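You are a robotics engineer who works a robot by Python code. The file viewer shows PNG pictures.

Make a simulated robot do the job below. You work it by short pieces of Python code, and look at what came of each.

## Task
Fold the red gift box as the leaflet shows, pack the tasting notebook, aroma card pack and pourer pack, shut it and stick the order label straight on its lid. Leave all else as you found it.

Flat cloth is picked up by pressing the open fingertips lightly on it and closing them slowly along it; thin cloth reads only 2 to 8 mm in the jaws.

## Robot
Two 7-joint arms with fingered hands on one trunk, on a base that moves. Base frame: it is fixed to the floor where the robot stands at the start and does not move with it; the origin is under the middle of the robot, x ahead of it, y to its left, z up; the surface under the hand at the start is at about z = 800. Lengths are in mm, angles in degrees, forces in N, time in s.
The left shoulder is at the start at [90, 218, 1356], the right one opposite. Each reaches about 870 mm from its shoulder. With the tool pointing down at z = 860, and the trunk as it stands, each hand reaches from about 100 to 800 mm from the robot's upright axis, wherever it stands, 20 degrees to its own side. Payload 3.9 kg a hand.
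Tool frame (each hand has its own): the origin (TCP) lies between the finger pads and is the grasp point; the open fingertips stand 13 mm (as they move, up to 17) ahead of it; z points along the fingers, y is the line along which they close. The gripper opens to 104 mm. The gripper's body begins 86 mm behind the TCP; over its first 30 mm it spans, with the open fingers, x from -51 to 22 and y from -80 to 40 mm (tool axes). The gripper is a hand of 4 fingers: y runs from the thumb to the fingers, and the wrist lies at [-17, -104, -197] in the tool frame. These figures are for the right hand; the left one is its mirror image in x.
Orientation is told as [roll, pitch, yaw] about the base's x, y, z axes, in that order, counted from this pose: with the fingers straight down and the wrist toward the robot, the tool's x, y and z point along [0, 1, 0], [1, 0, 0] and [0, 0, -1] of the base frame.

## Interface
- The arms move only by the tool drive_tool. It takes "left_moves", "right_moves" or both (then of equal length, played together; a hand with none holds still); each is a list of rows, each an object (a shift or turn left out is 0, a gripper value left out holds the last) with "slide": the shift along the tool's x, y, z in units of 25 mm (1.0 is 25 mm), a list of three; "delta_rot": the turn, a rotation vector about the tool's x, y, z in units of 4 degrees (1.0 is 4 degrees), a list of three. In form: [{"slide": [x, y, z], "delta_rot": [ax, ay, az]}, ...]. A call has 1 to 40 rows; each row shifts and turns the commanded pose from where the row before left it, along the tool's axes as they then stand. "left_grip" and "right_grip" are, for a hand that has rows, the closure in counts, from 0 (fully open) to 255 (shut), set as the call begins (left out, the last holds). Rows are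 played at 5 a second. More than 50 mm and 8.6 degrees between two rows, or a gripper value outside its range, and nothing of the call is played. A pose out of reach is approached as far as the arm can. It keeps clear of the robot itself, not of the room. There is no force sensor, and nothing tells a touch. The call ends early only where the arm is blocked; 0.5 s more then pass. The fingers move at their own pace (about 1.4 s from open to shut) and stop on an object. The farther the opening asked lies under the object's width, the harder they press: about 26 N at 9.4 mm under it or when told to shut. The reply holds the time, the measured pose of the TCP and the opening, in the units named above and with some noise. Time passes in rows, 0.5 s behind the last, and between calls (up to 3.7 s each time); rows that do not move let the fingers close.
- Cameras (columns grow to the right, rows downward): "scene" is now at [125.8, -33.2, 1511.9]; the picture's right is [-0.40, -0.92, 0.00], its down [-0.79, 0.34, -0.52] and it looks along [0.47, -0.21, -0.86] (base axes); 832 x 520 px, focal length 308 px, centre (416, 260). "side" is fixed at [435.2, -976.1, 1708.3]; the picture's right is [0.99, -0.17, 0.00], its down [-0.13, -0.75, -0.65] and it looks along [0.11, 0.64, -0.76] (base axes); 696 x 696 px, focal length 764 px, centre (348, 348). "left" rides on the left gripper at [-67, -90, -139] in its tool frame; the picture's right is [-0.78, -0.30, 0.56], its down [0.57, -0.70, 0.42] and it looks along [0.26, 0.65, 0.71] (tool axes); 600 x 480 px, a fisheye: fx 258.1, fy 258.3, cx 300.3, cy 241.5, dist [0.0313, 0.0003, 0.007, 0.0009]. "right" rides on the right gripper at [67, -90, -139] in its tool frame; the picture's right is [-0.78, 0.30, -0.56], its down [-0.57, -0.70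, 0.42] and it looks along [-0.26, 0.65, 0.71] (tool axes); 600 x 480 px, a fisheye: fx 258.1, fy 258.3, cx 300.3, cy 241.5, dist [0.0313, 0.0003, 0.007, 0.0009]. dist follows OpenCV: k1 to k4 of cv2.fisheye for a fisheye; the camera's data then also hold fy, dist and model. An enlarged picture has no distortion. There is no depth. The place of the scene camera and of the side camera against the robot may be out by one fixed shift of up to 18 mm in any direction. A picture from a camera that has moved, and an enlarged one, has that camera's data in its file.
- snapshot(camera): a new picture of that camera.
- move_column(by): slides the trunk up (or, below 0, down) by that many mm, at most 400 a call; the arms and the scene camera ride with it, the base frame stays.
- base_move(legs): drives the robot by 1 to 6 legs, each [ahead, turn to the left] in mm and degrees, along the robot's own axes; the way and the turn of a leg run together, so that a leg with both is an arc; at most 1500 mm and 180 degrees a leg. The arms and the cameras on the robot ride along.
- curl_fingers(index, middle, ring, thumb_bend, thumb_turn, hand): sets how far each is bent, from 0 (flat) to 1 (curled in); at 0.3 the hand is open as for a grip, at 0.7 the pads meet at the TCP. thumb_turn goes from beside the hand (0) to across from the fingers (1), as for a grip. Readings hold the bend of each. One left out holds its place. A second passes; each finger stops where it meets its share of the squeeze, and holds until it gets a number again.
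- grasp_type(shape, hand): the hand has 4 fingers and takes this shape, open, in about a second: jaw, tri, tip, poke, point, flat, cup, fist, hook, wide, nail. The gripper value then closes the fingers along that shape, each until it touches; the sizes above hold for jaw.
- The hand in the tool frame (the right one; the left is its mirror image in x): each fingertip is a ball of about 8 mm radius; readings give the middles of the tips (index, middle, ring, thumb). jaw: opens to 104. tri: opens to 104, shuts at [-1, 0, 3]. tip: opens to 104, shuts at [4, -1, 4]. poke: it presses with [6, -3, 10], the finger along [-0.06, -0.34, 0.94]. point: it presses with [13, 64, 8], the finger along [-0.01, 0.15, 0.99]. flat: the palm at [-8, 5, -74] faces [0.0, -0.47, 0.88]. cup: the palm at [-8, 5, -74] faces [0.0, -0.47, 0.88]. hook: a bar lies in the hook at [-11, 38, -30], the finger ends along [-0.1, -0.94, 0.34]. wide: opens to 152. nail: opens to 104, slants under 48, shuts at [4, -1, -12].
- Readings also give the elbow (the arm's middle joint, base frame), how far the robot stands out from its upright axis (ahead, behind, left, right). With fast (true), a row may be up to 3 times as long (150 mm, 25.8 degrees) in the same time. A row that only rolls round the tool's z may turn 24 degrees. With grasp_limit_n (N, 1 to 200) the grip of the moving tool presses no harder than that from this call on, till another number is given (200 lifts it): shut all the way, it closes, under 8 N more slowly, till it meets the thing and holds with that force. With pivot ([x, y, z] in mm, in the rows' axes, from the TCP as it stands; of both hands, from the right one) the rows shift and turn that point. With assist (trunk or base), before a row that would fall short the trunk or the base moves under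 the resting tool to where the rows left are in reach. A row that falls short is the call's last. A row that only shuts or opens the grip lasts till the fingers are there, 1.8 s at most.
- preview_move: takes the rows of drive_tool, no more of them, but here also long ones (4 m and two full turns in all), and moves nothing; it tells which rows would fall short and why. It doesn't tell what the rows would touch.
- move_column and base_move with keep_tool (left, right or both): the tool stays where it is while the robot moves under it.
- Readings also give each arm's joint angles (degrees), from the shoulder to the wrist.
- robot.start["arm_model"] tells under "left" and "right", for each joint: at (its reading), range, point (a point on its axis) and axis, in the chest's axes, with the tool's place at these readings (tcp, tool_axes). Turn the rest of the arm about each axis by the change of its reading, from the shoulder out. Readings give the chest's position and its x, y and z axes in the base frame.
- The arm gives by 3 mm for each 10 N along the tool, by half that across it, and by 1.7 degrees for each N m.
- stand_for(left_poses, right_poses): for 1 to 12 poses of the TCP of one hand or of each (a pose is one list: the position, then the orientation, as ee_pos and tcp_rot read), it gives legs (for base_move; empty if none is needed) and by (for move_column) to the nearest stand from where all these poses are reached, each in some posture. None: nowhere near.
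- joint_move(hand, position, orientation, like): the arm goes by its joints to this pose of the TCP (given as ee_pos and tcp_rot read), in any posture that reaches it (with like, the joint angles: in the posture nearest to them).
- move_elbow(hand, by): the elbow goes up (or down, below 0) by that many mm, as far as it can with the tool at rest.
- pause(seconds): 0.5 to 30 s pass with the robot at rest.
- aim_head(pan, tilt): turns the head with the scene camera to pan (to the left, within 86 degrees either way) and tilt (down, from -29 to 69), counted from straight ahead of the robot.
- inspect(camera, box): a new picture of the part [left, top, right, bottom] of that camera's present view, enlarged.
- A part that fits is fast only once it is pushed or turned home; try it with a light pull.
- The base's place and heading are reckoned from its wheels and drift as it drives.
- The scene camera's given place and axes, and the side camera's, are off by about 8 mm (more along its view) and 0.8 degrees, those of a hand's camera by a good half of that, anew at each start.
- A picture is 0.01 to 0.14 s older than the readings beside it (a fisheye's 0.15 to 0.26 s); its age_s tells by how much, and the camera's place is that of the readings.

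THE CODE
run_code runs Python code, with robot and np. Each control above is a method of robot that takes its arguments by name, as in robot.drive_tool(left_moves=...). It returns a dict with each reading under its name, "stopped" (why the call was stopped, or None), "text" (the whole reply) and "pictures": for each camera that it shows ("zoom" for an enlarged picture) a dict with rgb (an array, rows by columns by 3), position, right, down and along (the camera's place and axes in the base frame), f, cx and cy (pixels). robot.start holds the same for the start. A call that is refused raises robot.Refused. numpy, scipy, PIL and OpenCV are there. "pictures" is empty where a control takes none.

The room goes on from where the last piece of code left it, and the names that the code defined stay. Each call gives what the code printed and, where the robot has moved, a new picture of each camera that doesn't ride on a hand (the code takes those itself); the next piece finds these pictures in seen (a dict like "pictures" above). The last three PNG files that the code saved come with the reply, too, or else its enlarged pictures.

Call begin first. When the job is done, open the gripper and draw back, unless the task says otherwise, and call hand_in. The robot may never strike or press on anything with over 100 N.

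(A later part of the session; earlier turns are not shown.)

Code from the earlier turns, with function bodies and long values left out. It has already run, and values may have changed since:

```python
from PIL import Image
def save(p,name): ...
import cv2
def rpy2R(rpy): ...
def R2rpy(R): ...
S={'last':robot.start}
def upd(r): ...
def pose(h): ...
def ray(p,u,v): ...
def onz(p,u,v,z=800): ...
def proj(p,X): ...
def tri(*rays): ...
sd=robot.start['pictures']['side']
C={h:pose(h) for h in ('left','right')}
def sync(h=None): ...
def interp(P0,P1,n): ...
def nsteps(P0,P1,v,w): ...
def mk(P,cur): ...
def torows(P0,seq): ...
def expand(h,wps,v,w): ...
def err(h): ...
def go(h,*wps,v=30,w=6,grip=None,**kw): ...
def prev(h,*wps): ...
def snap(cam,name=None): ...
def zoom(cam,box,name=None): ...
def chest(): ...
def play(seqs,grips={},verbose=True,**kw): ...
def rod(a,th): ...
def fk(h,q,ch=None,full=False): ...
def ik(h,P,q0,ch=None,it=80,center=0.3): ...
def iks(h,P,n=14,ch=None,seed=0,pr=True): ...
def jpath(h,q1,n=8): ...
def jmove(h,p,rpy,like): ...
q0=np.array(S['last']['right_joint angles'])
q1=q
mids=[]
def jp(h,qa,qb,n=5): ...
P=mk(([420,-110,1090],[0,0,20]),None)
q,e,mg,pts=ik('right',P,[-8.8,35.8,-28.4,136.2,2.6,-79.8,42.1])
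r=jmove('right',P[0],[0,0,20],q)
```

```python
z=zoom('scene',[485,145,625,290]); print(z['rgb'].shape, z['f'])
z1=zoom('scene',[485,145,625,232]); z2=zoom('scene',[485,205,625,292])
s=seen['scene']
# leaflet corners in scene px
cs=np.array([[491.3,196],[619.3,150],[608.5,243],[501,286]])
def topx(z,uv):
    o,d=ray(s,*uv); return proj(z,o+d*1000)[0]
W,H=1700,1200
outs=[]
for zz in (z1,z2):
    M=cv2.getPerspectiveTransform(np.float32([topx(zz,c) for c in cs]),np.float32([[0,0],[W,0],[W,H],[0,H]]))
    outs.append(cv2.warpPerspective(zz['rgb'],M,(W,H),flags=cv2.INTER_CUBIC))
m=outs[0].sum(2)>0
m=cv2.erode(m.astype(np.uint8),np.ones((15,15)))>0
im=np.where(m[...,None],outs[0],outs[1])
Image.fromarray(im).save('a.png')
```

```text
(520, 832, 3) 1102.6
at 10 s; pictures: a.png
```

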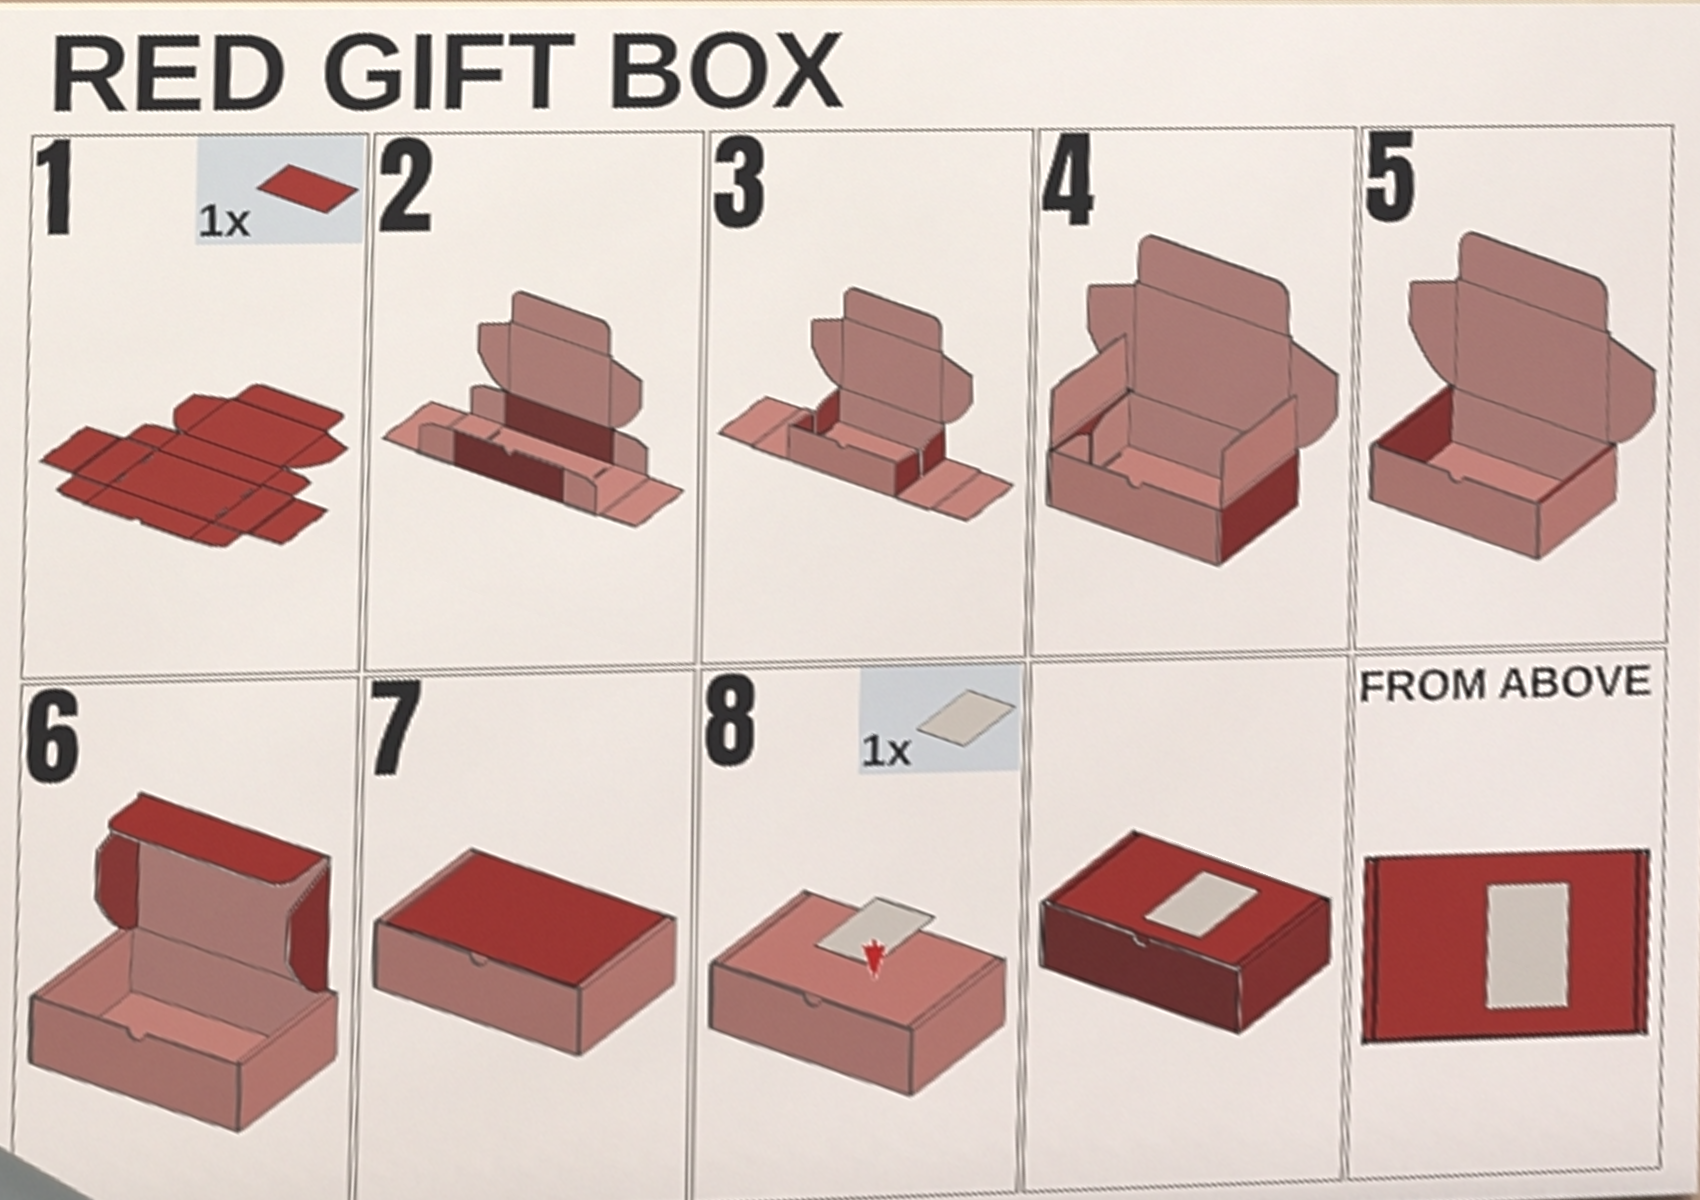

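```python
def ortho(ps,xr,yr,z=800,s=2.0,grid=50,name=None):
    # image: up = +x, left = +y
    xs=np.arange(xr[1],xr[0],-1/s); ys=np.arange(yr[1],yr[0],-1/s)
    Y,X=np.meshgrid(ys,xs); pts=np.stack([X.ravel(),Y.ravel(),np.full(X.size,z)],1)
    out=np.zeros(X.shape+(3,),np.uint8)
    if isinstance(ps,dict): ps=[ps]
    for p in ps:
        uv=proj(p,pts).astype(np.float32).reshape(X.shape+(2,))
        im=cv2.remap(p['rgb'],uv[...,0],uv[...,1],cv2.INTER_CUBIC)
        H,W=p['rgb'].shape[:2]
        m=(uv[...,0]>1)&(uv[...,0]<W-2)&(uv[...,1]>1)&(uv[...,1]<H-2)
        out[m]=im[m]
    if grid:
        for x in range(int(np.ceil(xr[0]/grid)*grid),int(xr[1]),grid):
            v=int((xr[1]-x)*s); cv2.line(out,(0,v),(12,v),(0,255,255),1); cv2.putText(out,str(x),(14,v+4),0,0.4,(0,0,255),1)
            for y in range(int(np.ceil(yr[0]/grid)*grid),int(yr[1]),grid):
                cv2.circle(out,(int((yr[1]-y)*s),v),1,(0,255,255),-1)
        for y in range(int(np.ceil(yr[0]/grid)*grid),int(yr[1]),grid):
            u=int((yr[1]-y)*s); cv2.line(out,(u,0),(u,12),(0,255,255),1); cv2.putText(out,str(y),(u-12,24),0,0.4,(0,0,255),1)
    if name: Image.fromarray(out).save(name)
    return out
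zs=[zoom('side',[x,y,x+200,y+200]) for x in (100,295) for y in (140,290)]
ortho([seen['side']]+zs,(180,880),(-450,300),805,2.0,name='a.png');
zoom('side',[140,380,300,480],'b.png');
zoom('side',[470,340,610,470],'c.png');
```

```text
at 10 s; pictures: a.png, b.png, c.png
```

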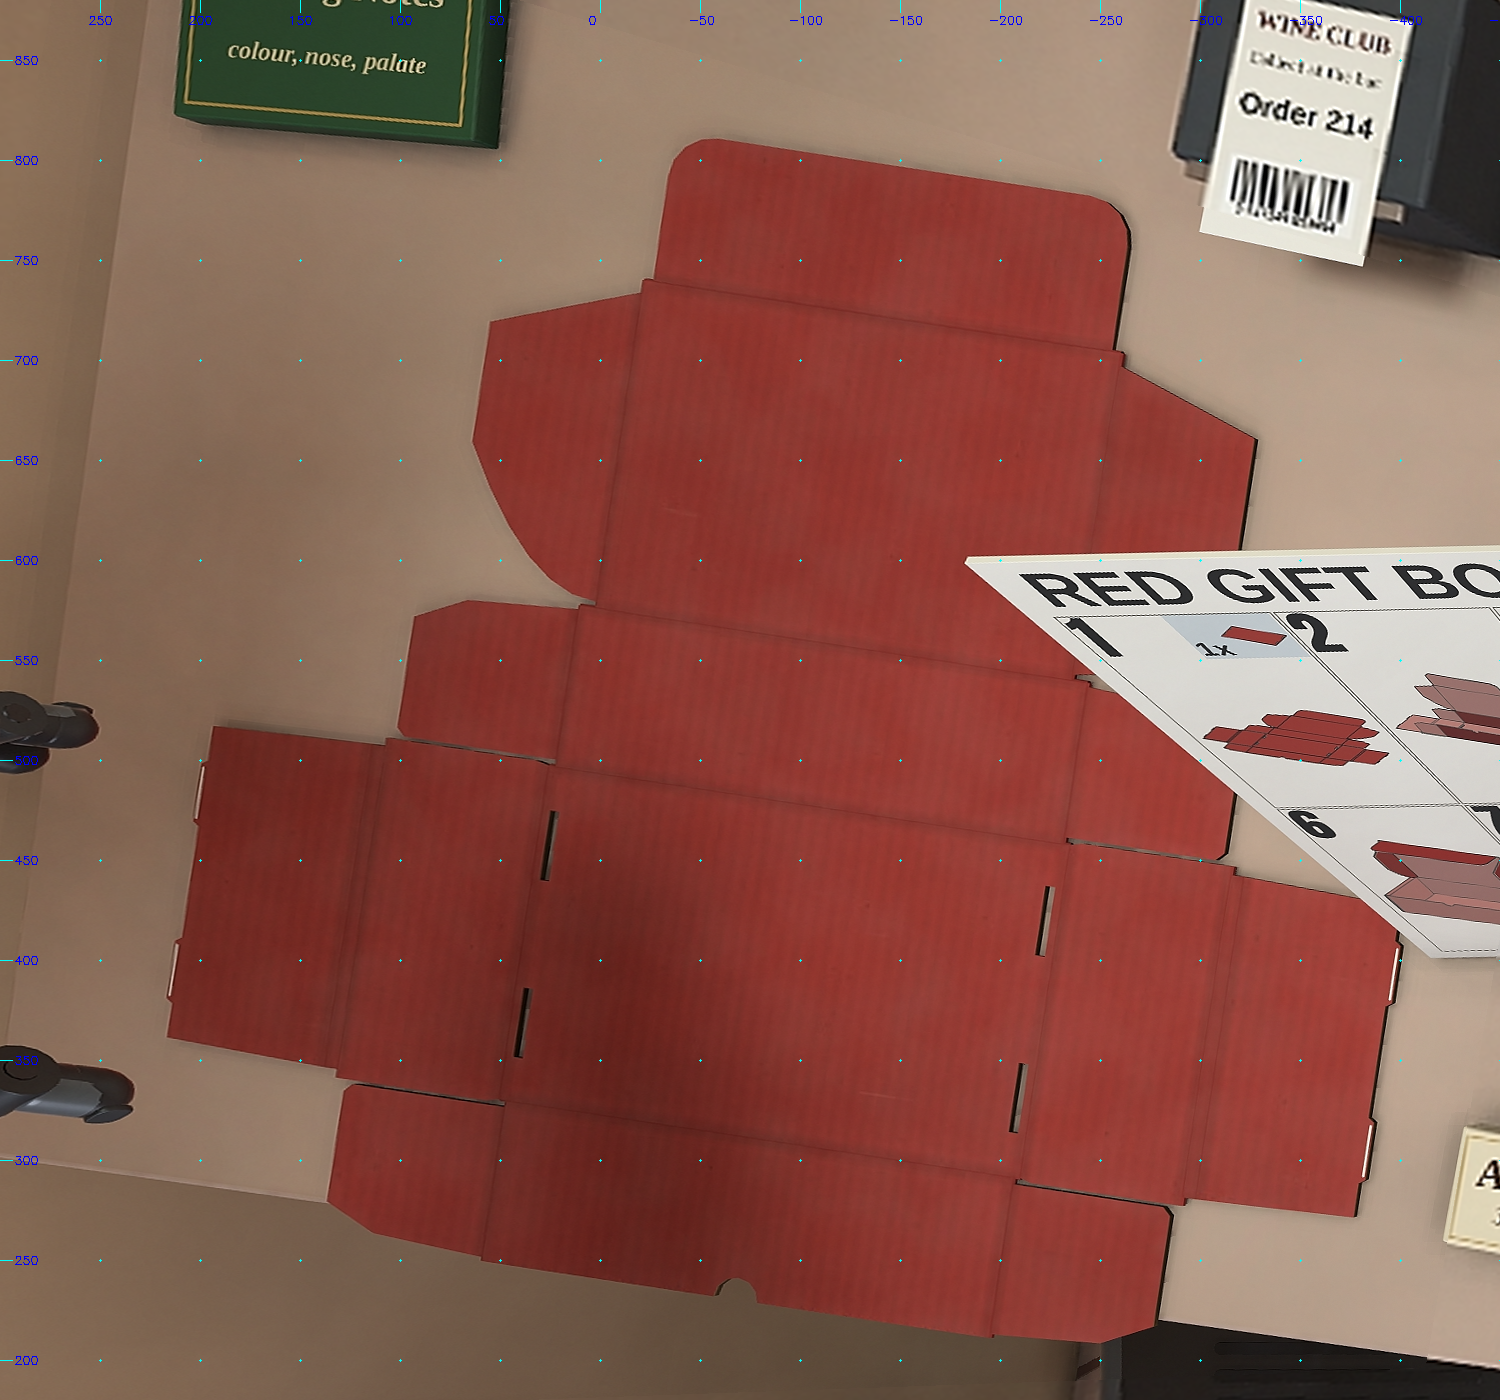

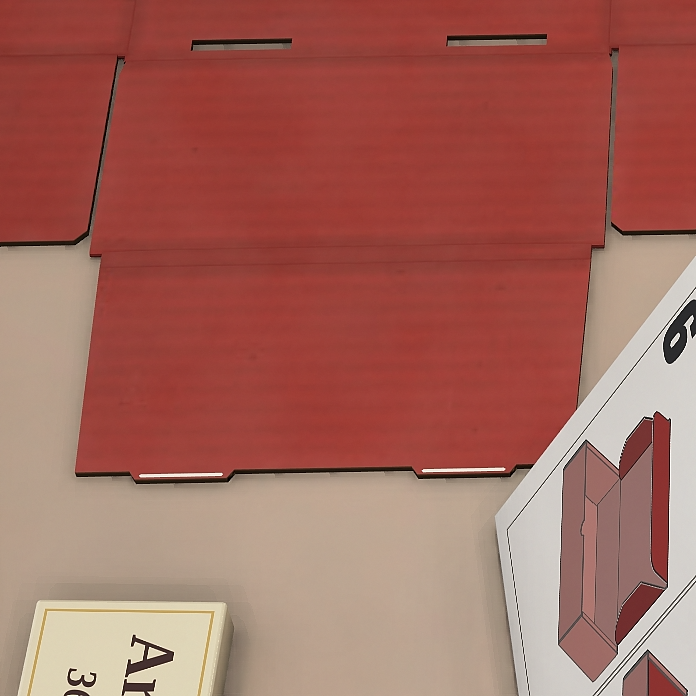

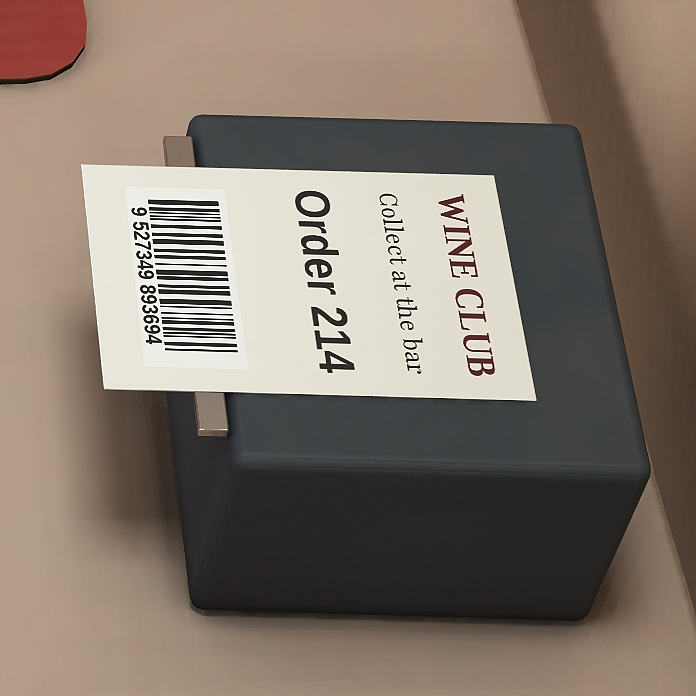

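```python
import time
P=mk(([560,80,1050],[-49,0,-10]),None)
iks('left',P);
print(S['last']['left_joint angles'])
prev('left',P)
```

```text
[ 41.1  56.7 -82.9  90.9  30.1   5.9  92.2] margin 53 elbow [ 246.   428.4 1355. ] wrist [ 484.9  255.1 1166.3]
[ 17.4  42.7 -40.1  95.3  76.3 -28.5  24. ] margin 49 elbow [ 179.2  398.8 1268.2] wrist [ 484.8  255.2 1166.3]
[  8.   22.6 -18.6  93.8  64.  -47.9  13.6] margin 46 elbow [ 142.   323.3 1210.6] wrist [ 484.8  255.2 1166.3]
[  74.2   50.7 -117.2   75.4 -126.2  -23.3  -82.5] margin 30 elbow [ 332.9  374.3 1450.2] wrist [ 484.8  255.1 1166.3]
[79.6, 33.8, -70.9, 83.4, -129.0, 74.2, -110.3]
every row is in reach
left fingertips at the last pose, as now bent (base frame): [[615.0, 60.0, 1058.0], [619.0, 74.0, 1040.0], [622.0, 93.0, 1024.0], [500.0, 90.0, 1050.0]]
at 10 s; pictures: scene, side
```

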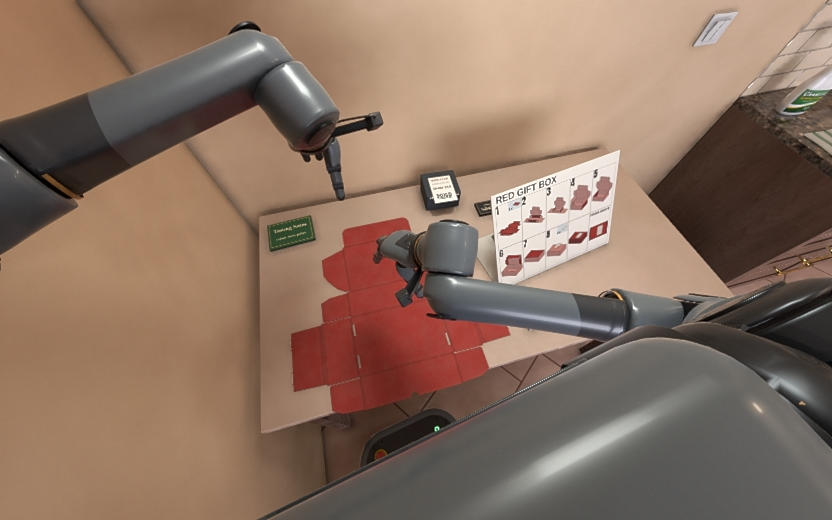

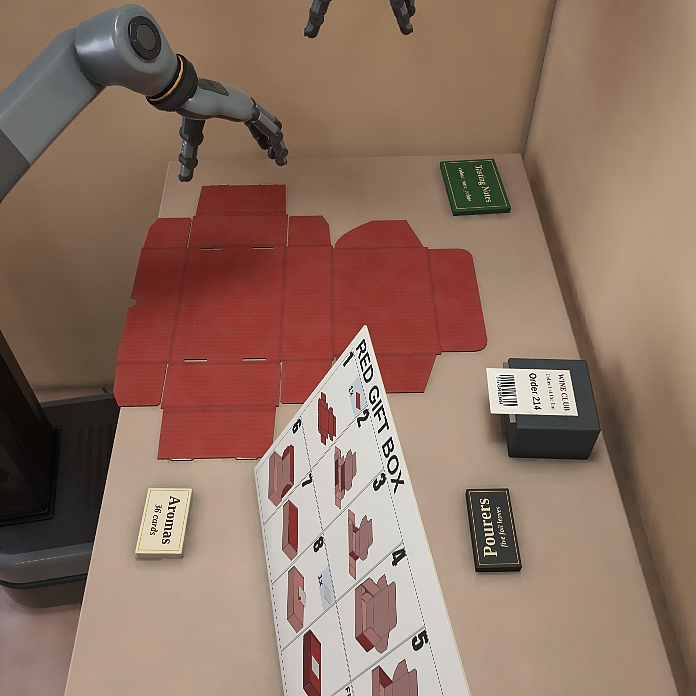

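```python
s=seen['scene'];d=seen['side']
print('floor line',onz(s,323,430,0),onz(s,325,478,0),onz(d,40,388,0),onz(d,105,388,0))
# wall corner: vertical line seen in both
for uv in [(110,50),(190,145),(258,224)]:
    o,dd=ray(s,*uv); print(o,dd/np.hypot(dd[0],dd[1])*1000)
for uv in [(555,5),(527,150)]:
    o,dd=ray(d,*uv); print(o,dd/np.hypot(dd[0],dd[1])*1000)
o1,d1=ray(s,190,145);o2,d2=ray(d,540,80)
t=np.linalg.solve(np.c_[d1[:2],-d2[:2]],(o2-o1)[:2]);print('corner',(o1+d1*t[0])[:2])
```

```text
floor line [355.5 342.6   0. ] [171.7 382.    0. ] [-195.  447.    0.] [-15.5 416.    0. ]
[ 125.7  -33.4 1646.7] [ 948.2  317.5 -340.2]
[ 125.7  -33.4 1646.7] [ 952.5  304.4 -596.6]
[ 125.7  -33.4 1646.7] [ 960.1  279.8 -993.2]
[ 435.2 -976.1 1708.3] [ 424.6  905.4 -463.2]
[ 435.2 -976.1 1708.3] [ 427.7  903.9 -682.3]
corner [1011.5  249.7]
at 10 s; pictures: none, as the robot has not moved
```

```python
r=upd(robot.aim_head(pan=-86,tilt=55)); p1=snap('scene','a.png')
r=upd(robot.aim_head(pan=86,tilt=55)); p2=snap('scene','b.png')
r=upd(robot.aim_head(pan=-30,tilt=69)); p3=snap('scene','c.png')
print(r['text'])
```

```text
t: 17.2
left_ee_pos: [604.7, -49.9, 1228.0]
left_tcp_rot: [0.0, 0.0, 0.0]
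left_gripper_width: 103.9
left_shape: jaw
left_bend: [0.3, 0.3, 0.3, 0.3, 0.98]
left_fingertips: [[-11.8, 58.3, 2.7], [11.8, 59.6, 3.5], [35.2, 59.8, 0.2], [0.3, -59.5, 0.9]]
left_joint angles: [79.6, 33.8, -70.9, 83.4, -129.0, 74.2, -110.3]
left_elbow: [374.2, 285.9, 1468.9]
right_ee_pos: [419.7, -109.7, 1089.1]
right_tcp_rot: [-0.1, 0.2, 20.1]
right_gripper_width: 103.6
right_shape: jaw
right_bend: [0.3, 0.3, 0.3, 0.3, 0.98]
right_fingertips: [[11.8, 59.5, 3.2], [-10.6, 60.1, 4.9], [-34.6, 59.8, -0.4], [-0.7, -60.6, 1.1]]
right_joint angles: [1.0, 47.0, -46.8, 132.3, 6.1, -66.3, 44.0]
right_elbow: [95.6, -421.1, 1259.8]
trunk travel left (down, up): [-926.0, 14.0]
robot x, y, heading: [0.2, 0.9, 0.1]
stands out: [682.0, 235.0, 348.0, 496.0]
chest position: [1.1, -0.3, 1474.4]
chest axes: [[1.0, 0.0, -0.0002], [0.0, 1.0, 0.0001], [0.0002, -0.0001, 1.0]]
head pan, tilt: [-30.0, 68.7]
at 17 s; pictures: scene, side, a.png, b.png, c.png
```

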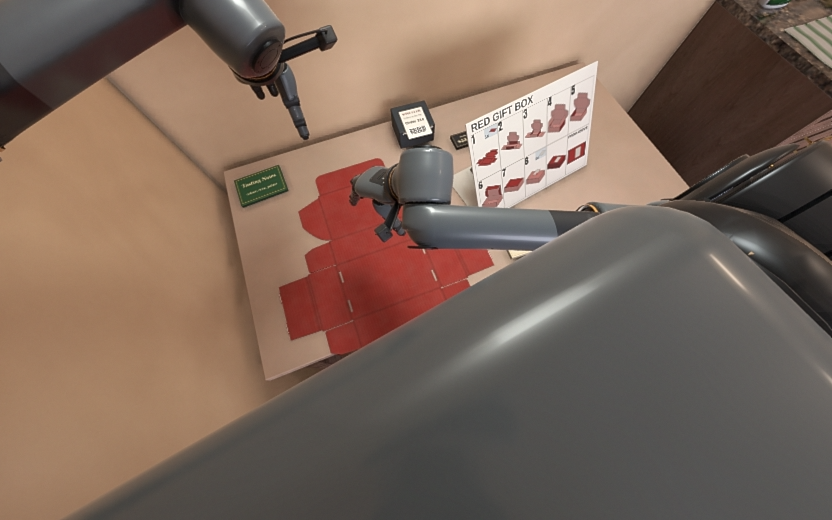

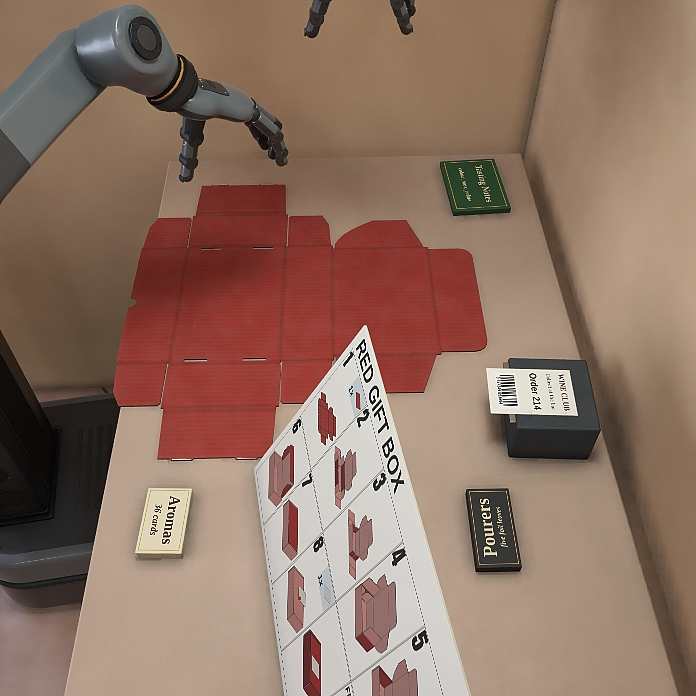

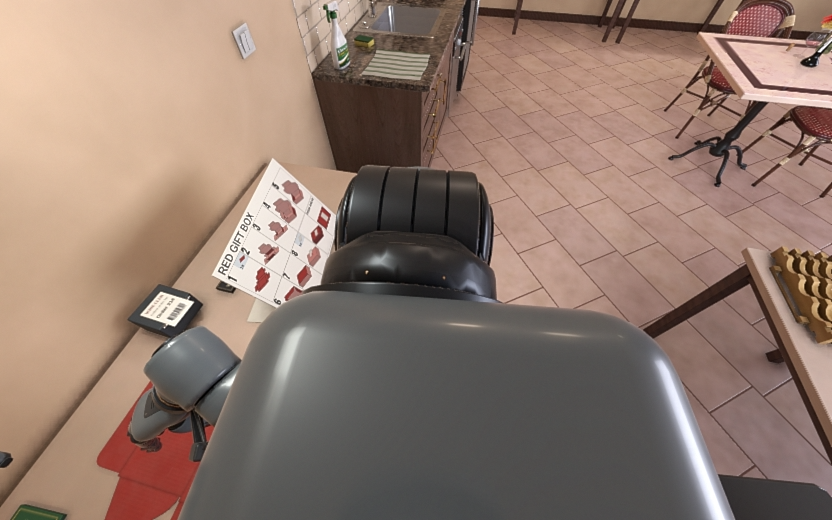

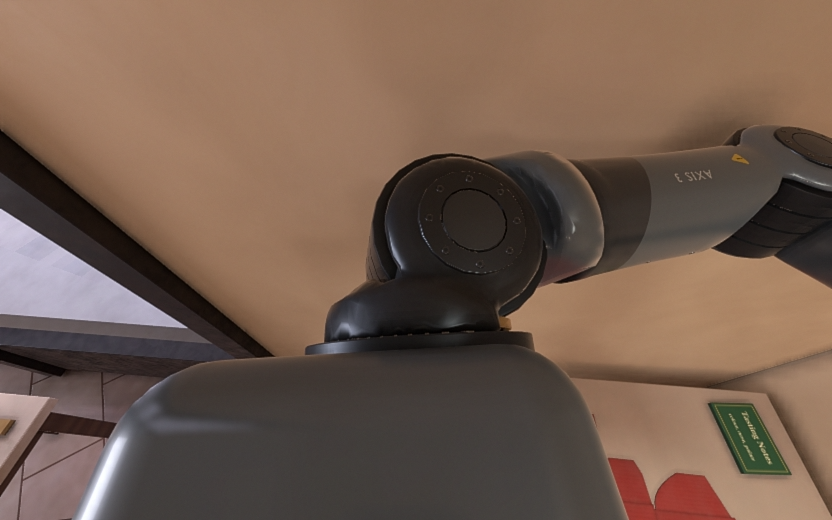

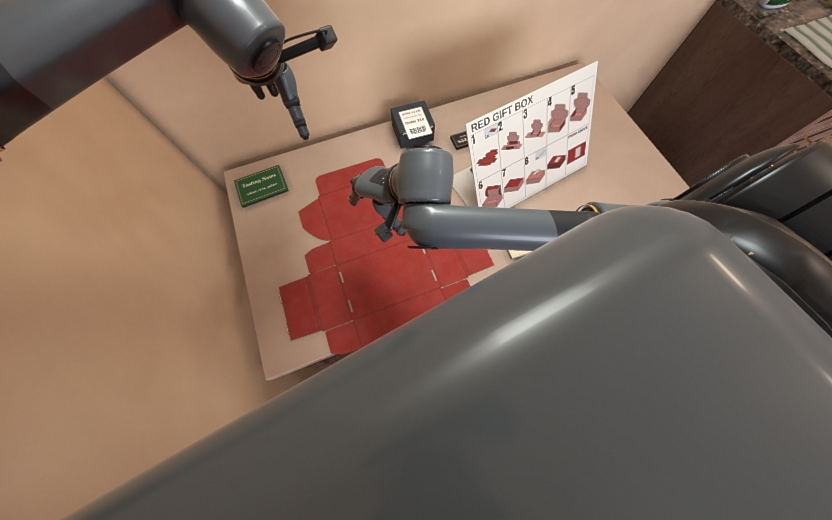

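```python
for zt in (750,800,900):
    print(zt,onz(p1,745,250,zt),onz(p1,831,440,zt),onz(p2,55,398,zt),onz(p2,0,480,zt))
print('legs',onz(p1,640,332,0),onz(p1,772,360,0))
print('col',p1['position'])
print('door frame foot',onz(p2,235,358,0),onz(p2,275,358,0))
for uv in [(0,130),(130,245),(270,356)]:
    o,dd=ray(p2,*uv); print(o,dd/np.hypot(dd[0],dd[1])*1000)
```

```text
750 [-1096.6  -848.4   750. ] [-990.1 -236.6  750. ] [-913.1  329.2  750. ] [-935.   148.4  750. ]
800 [-1032.7  -806.3   800. ] [-932.1 -228.4  800. ] [-859.4  315.8  800. ] [-880.1  145.1  800. ]
900 [-904.9 -722.1  900. ] [-816.1 -211.9  900. ] [-751.9  289.1  900. ] [-770.2  138.4  900. ]
legs [-1154.5  -836.8     0. ] [-1804.   -726.8     0. ]
col [  56.7  -88.2 1652.4]
door frame foot [-875.4  669.2    0. ] [-661.4  654.     0. ]
[  56.6   88.  1652.5] [-785.1  619.3 -353. ]
[  56.6   88.  1652.5] [-794.   608.  -710.7]
[  56.6   88.  1652.5] [ -790.4   612.5 -1748.8]
at 17 s; pictures: none, as the robot has not moved
```

```python
r=upd(robot.aim_head(pan=0,tilt=55))
r=upd(robot.base_move(legs=[[-390,0],[0,-28.5],[285,0],[0,19.9]])); sync(); print(r['text'])
```

```text
t: 25.7
left_ee_pos: [446.5, -292.4, 1227.9]
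left_tcp_rot: [0.1, 0.0, -10.0]
left_gripper_width: 103.9
left_shape: jaw
left_bend: [0.3, 0.3, 0.3, 0.3, 0.98]
left_fingertips: [[-11.8, 58.3, 2.7], [11.8, 59.6, 3.5], [35.2, 59.8, 0.2], [0.3, -59.5, 0.9]]
left_joint angles: [79.6, 33.8, -71.0, 83.5, -128.9, 74.2, -110.2]
left_elbow: [276.2, 76.0, 1467.1]
right_ee_pos: [254.5, -321.2, 1090.6]
right_tcp_rot: [0.0, 0.0, 10.2]
right_gripper_width: 103.6
right_shape: jaw
right_bend: [0.3, 0.3, 0.3, 0.3, 0.98]
right_fingertips: [[11.8, 59.5, 3.2], [-10.6, 60.1, 4.9], [-34.6, 59.8, -0.4], [-0.7, -60.6, 1.1]]
right_joint angles: [0.9, 47.0, -46.7, 132.2, 6.2, -66.0, 43.9]
right_elbow: [-122.0, -567.8, 1261.1]
trunk travel left (down, up): [-927.0, 13.0]
robot x, y, heading: [-145.5, -140.9, -10.4]
stands out: [682.0, 243.0, 349.0, 496.0]
chest position: [-139.4, -137.6, 1474.6]
chest axes: [[0.9849, -0.1731, -0.0003], [0.1731, 0.9849, -0.0004], [0.0004, 0.0003, 1.0]]
head pan, tilt: [-0.1, 55.0]
at 26 s; pictures: scene, side
```

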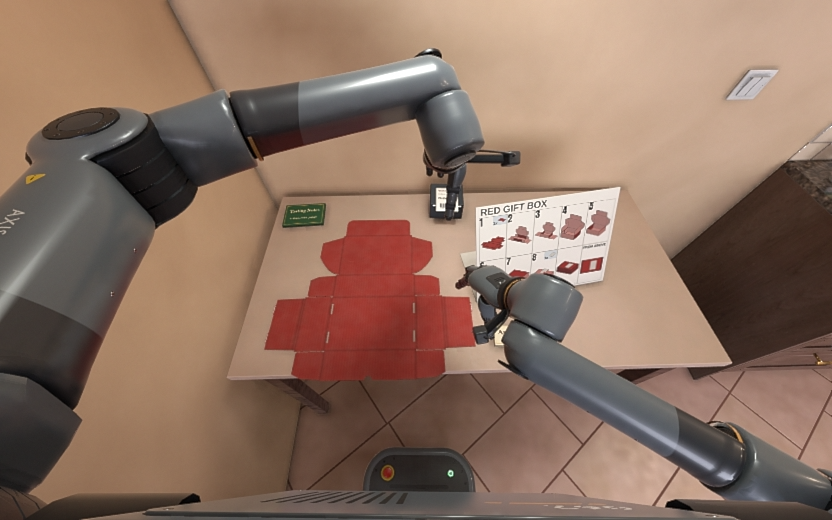

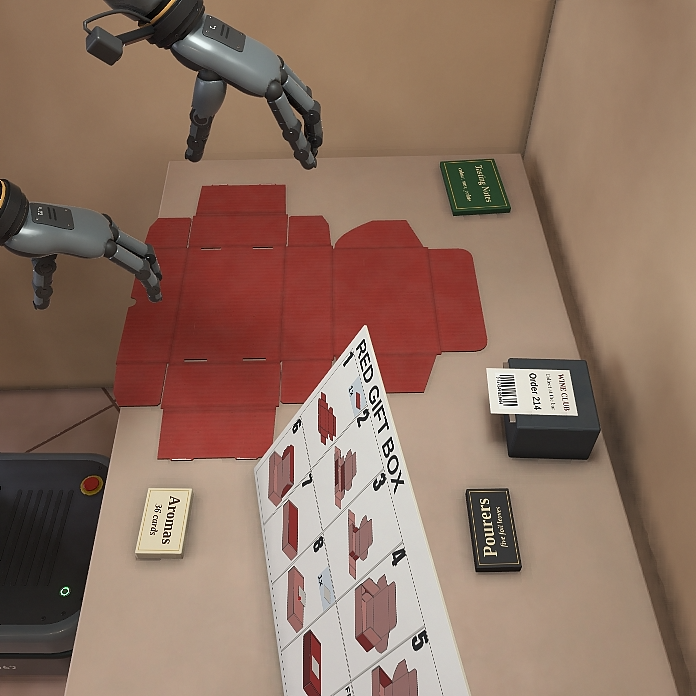

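```python
Pc=np.array([450,-130,1080.]); los=Pc-np.array(sd['position']); los/=np.linalg.norm(los)
xa=los; ya=np.array([1,0,0.])-xa*xa[0]; ya/=np.linalg.norm(ya); za=np.cross(xa,ya)
Rv=np.c_[xa,ya,za]; print(R2rpy(Rv))
o=iks('left',(Pc,Rv))
r=go('left',([470,-130,1200],None),(Pc,Rv))
print(r['left_joint angles'],r['left_elbow'])
def toolview(h,name=None,s=3,cam='side',yr=(-150,130),zr=(-220,40)):
    p,R=pose(h); c=p+R@np.array([0,np.mean(yr),np.mean(zr)]); base=snap(cam); uv=proj(base,c)[0]
    hw=(yr[1]-yr[0])/2*base['f']/np.linalg.norm(c-base['position'])*1.1
    z=zoom(cam,[max(0,uv[0]-hw),max(0,uv[1]-hw),uv[0]+hw,uv[1]+hw])
    Y,Z=np.meshgrid(np.arange(yr[0],yr[1],1/s),np.arange(zr[0],zr[1],1/s))
    pts=p+np.stack([0*Y.ravel(),Y.ravel(),Z.ravel()],1)@R.T
    uv=proj(z,pts).astype(np.float32).reshape(Y.shape+(2,))
    im=cv2.remap(z['rgb'],uv[...,0],uv[...,1],cv2.INTER_CUBIC)
    for y in range(-140,140,20):
        for zz in range(-200,40,20):
            cv2.circle(im,(int((y-yr[0])*s),int((zz-zr[0])*s)),3 if (y==0 and zz==0) else 1,(0,255,255),-1)
    for t in S['last'][h+'_fingertips']:
        cv2.circle(im,(int((t[1]-yr[0])*s),int((t[2]-zr[0])*s)),8*s,(255,255,0),1)
    if name: Image.fromarray(im).save(name)
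    return im
im=toolview('left','a.png')
```

```text
[-36.6  -0.5  -0.6]
[ 16.   46.9 -46.5 104.6  18.6 -34.3  83.4] margin 39 elbow [  97.1  242.  1277. ] wrist [ 345.9    1.9 1227. ]
[  7.4  32.4 -31.5 104.8  22.5 -42.7  62.1] margin 39 elbow [  55.6  196.9 1227.5] wrist [ 345.9    1.9 1227. ]
[  35.5   59.8  -57.2   93.8 -134.3   23.8 -104.5] margin 30 elbow [ 162.3  260.1 1360.6] wrist [ 345.7    1.8 1226.9]
[  87.    54.4 -136.    93.4  -46.   -24.2 -149.6] margin 11 elbow [ 252.9  178.2 1507.1] wrist [ 345.8    1.8 1227. ]
left [ 449.4 -129.7 1080.2] [-36.8  -0.4  -0.8] err [-0.6  0.3  0.2] [-0.2  0.1 -0.2] w 103.9 t 28.9
[43.3, 62.5, -66.9, 94.4, -137.4, 20.9, -94.6] [177.1, 255.8, 1386.6]
at 29 s; pictures: scene, side, a.png
```

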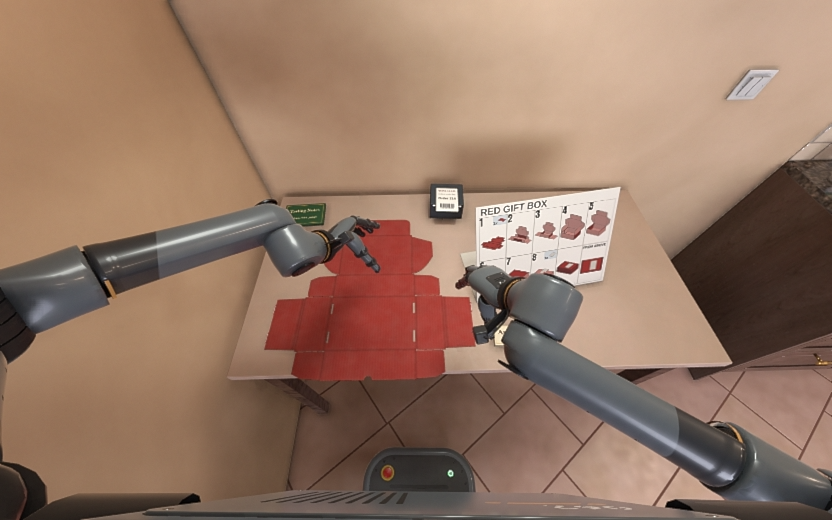

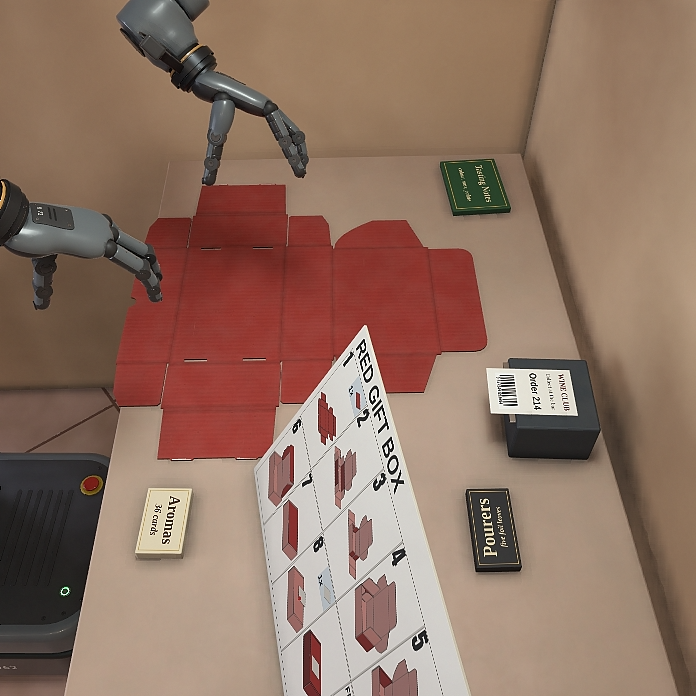

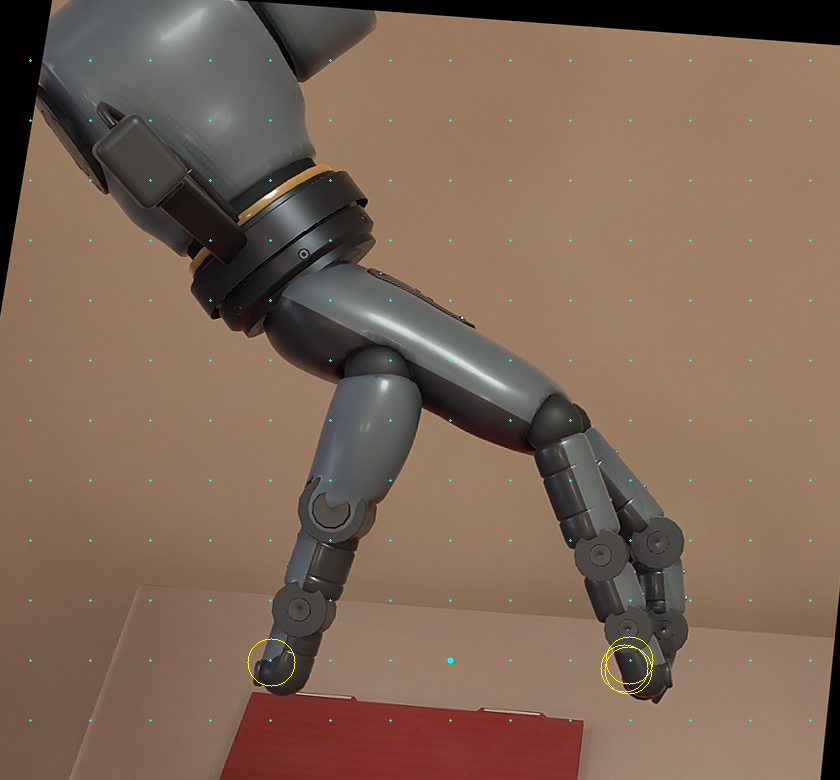

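```python
def shape(h,s):
    return upd(robot.grasp_type(shape=s,hand=h))
def grip(h,g,n=1,**kw):
    return play({h:[C[h]]*n},{h:g},verbose=False,**kw)
def curl(h,**k):
    return upd(robot.curl_fingers(hand=h,**k))
def tips(h):
    p,R=pose(h); return p+np.array(S['last'][h+'_fingertips'])@R.T
ims=[]
def rec(lbl):
    r=S['last'];print(lbl,r['left_gripper_width'],r['left_bend'],r['left_fingertips'])
    im=toolview('left',None,s=2.5,yr=(-100,130),zr=(-150,30)); cv2.putText(im,lbl,(10,25),0,0.8,(255,255,255),2); ims.append(im)
grip('left',128);rec('jaw128')
grip('left',255);rec('jaw255')
shape('left','nail');rec('nail0')
grip('left',170);rec('nail170')
grip('left',220);rec('nail220')
grip('left',255);rec('nail255')
Image.fromarray(np.vstack([np.hstack(ims[:3]),np.hstack(ims[3:6])])).save('a.png')
ims=[]
for s_ in ['flat','point','poke','hook','wide']:
    shape('left',s_);rec(s_)
shape('left','tip');grip('left',255);rec('tip255')
Image.fromarray(np.vstack([np.hstack(ims[:3]),np.hstack(ims[3:6])])).save('b.png')
```

```text
jaw128 51.9 [0.5, 0.5, 0.5, 0.5, 1.0] [[-9.7, 33.5, 4.6], [10.9, 32.5, 4.4], [31.9, 34.1, 0.5], [0.3, -35.0, 2.8]]
Traceback (most recent call last):
  File "code19", line 14, in <module>
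    grip('left',128);rec('jaw128')
                     ~~~^^^^^^^^^^
  File "code19", line 13, in rec
    im=toolview('left',None,s=2.5,yr=(-100,130),zr=(-150,30)); cv2.putText(im,lbl,(10,25),0,0.8,(255,255,255),2); ims.append(im)
  File "code18", line 20, in toolview
    cv2.circle(im,(int((t[1]-yr[0])*s),int((t[2]-zr[0])*s)),8*s,(255,255,0),1)
    ~~~~~~~~~~^^^^^^^^^^^^^^^^^^^^^^^^^^^^^^^^^^^^^^^^^^^^^^^^^^^^^^^^^^^^^^^^
cv2.error: OpenCV(4.12.0) :-1: error: (-5:Bad argument) in function 'circle'
> Overload resolution failed:
>  - Argument 'radius' is required to be an integer
>  - Argument 'radius' is required to be an integer
at 31 s; pictures: scene, side, 046_zoom.png
```

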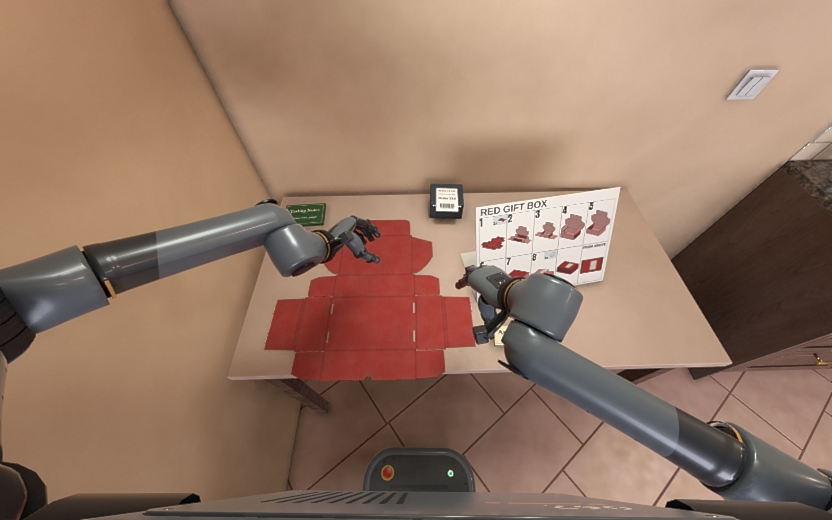

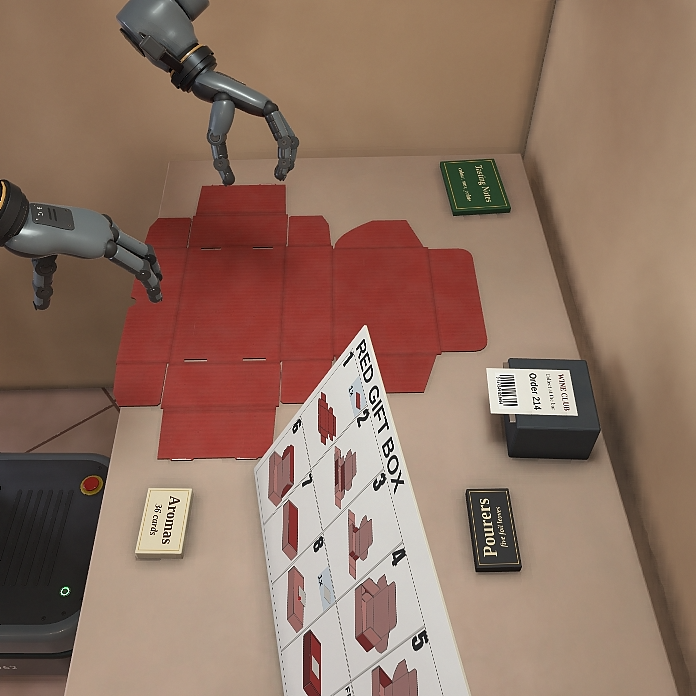

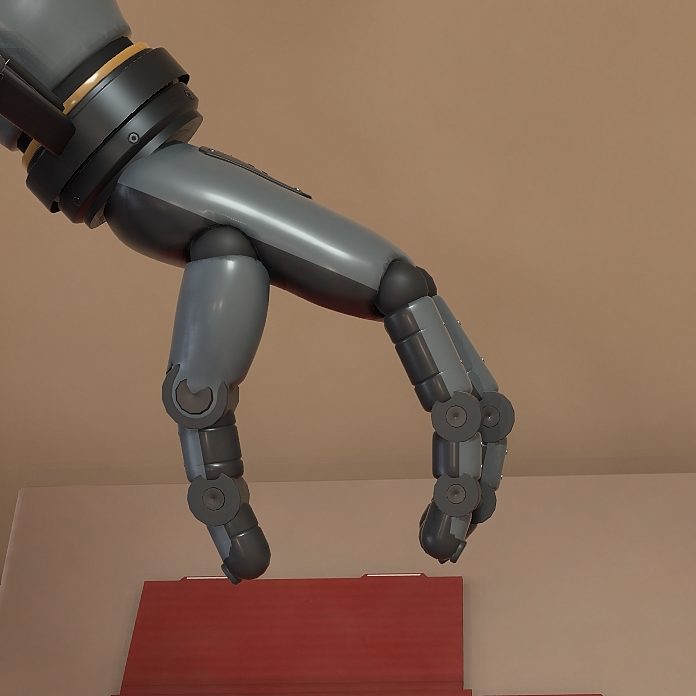

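```python
ims=[]
def rec(lbl):
    r=S['last'];print(lbl,r['left_gripper_width'],r['left_bend'],r['left_fingertips'])
    im=toolview('left',None,s=3,yr=(-80,120),zr=(-140,30)); cv2.putText(im,lbl,(10,25),0,0.8,(255,255,255),2); ims.append(im)
rec('jaw128')
grip('left',255);rec('jaw255')
shape('left','nail');rec('nail0')
grip('left',170);rec('nail170')
grip('left',220);rec('nail220')
grip('left',255);rec('nail255')
Image.fromarray(np.vstack([np.hstack(ims[:3]),np.hstack(ims[3:6])])).save('a.png')
ims=[]
for s_ in ['flat','point','poke','hook','wide']:
    shape('left',s_);rec(s_)
shape('left','tip');grip('left',255);rec('tip255')
Image.fromarray(np.vstack([np.hstack(ims[:3]),np.hstack(ims[3:6])])).save('b.png')
```

```text
jaw128 51.9 [0.5, 0.5, 0.5, 0.5, 1.0] [[-9.7, 33.5, 4.6], [10.9, 32.5, 4.4], [31.9, 34.1, 0.5], [0.3, -35.0, 2.8]]
jaw255 0.0 [0.7, 0.71, 0.71, 0.7, 1.0] [[-7.1, 3.8, 4.9], [11.1, 3.5, 4.2], [30.6, 4.8, 1.1], [0.2, -6.0, 2.5]]
nail0 93.8 [0.34, 0.92, 0.94, 0.35, 0.99] [[-11.8, 51.4, 4.5], [11.9, -3.3, -44.3], [30.2, -8.1, -52.6], [1.7, -52.9, 3.5]]
nail170 35.8 [0.69, 0.93, 0.95, 0.48, 1.0] [[-8.8, 23.5, -11.6], [11.3, -2.8, -45.8], [30.4, -7.2, -54.2], [0.0, -25.8, -13.3]]
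nail220 12.9 [0.73, 0.93, 0.95, 0.5, 1.0] [[-8.2, 12.7, -12.6], [11.2, -4.3, -46.3], [30.4, -7.2, -54.2], [-0.1, -15.7, -13.2]]
nail255 0.0 [0.76, 0.93, 0.95, 0.55, 1.0] [[-7.3, 4.0, -12.3], [11.2, -4.3, -46.3], [30.4, -7.2, -54.2], [0.3, -7.1, -12.3]]
flat 0.0 [0.0, 0.06, 0.03, 0.75, 0.07] [[-15.3, 94.1, -23.8], [11.4, 97.7, -12.0], [37.9, 92.9, -19.4], [-44.7, 52.5, -43.6]]
point 0.0 [0.26, 0.98, 0.98, 0.97, 0.83] [[-13.2, 67.6, -1.8], [11.6, -7.4, -53.0], [30.5, -10.2, -59.8], [-20.8, 31.7, -27.0]]
poke 0.0 [0.72, 0.9, 0.93, 1.0, 0.86] [[-6.7, -2.2, 2.7], [10.3, -3.1, -39.8], [30.3, -7.3, -51.1], [-16.3, 1.2, -33.6]]
hook 39.9 [0.58, 0.51, 0.54, 0.76, 0.12] [[-10.7, 34.2, -14.8], [10.2, 39.5, -10.7], [33.1, 35.3, -12.9], [-47.9, 49.6, -41.6]]
wide 145.4 [0.17, 0.18, 0.17, 0.0, 0.91] [[-14.5, 79.0, -12.8], [10.6, 80.0, -11.8], [37.6, 78.3, -12.8], [-7.9, -79.7, -9.4]]
tip255 0.0 [0.7, 0.93, 0.95, 0.7, 1.0] [[-7.0, 3.0, 3.8], [10.6, -3.2, -46.1], [29.9, -7.0, -53.9], [0.1, -8.1, 3.1]]
at 50 s; pictures: scene, side, a.png, b.png
```

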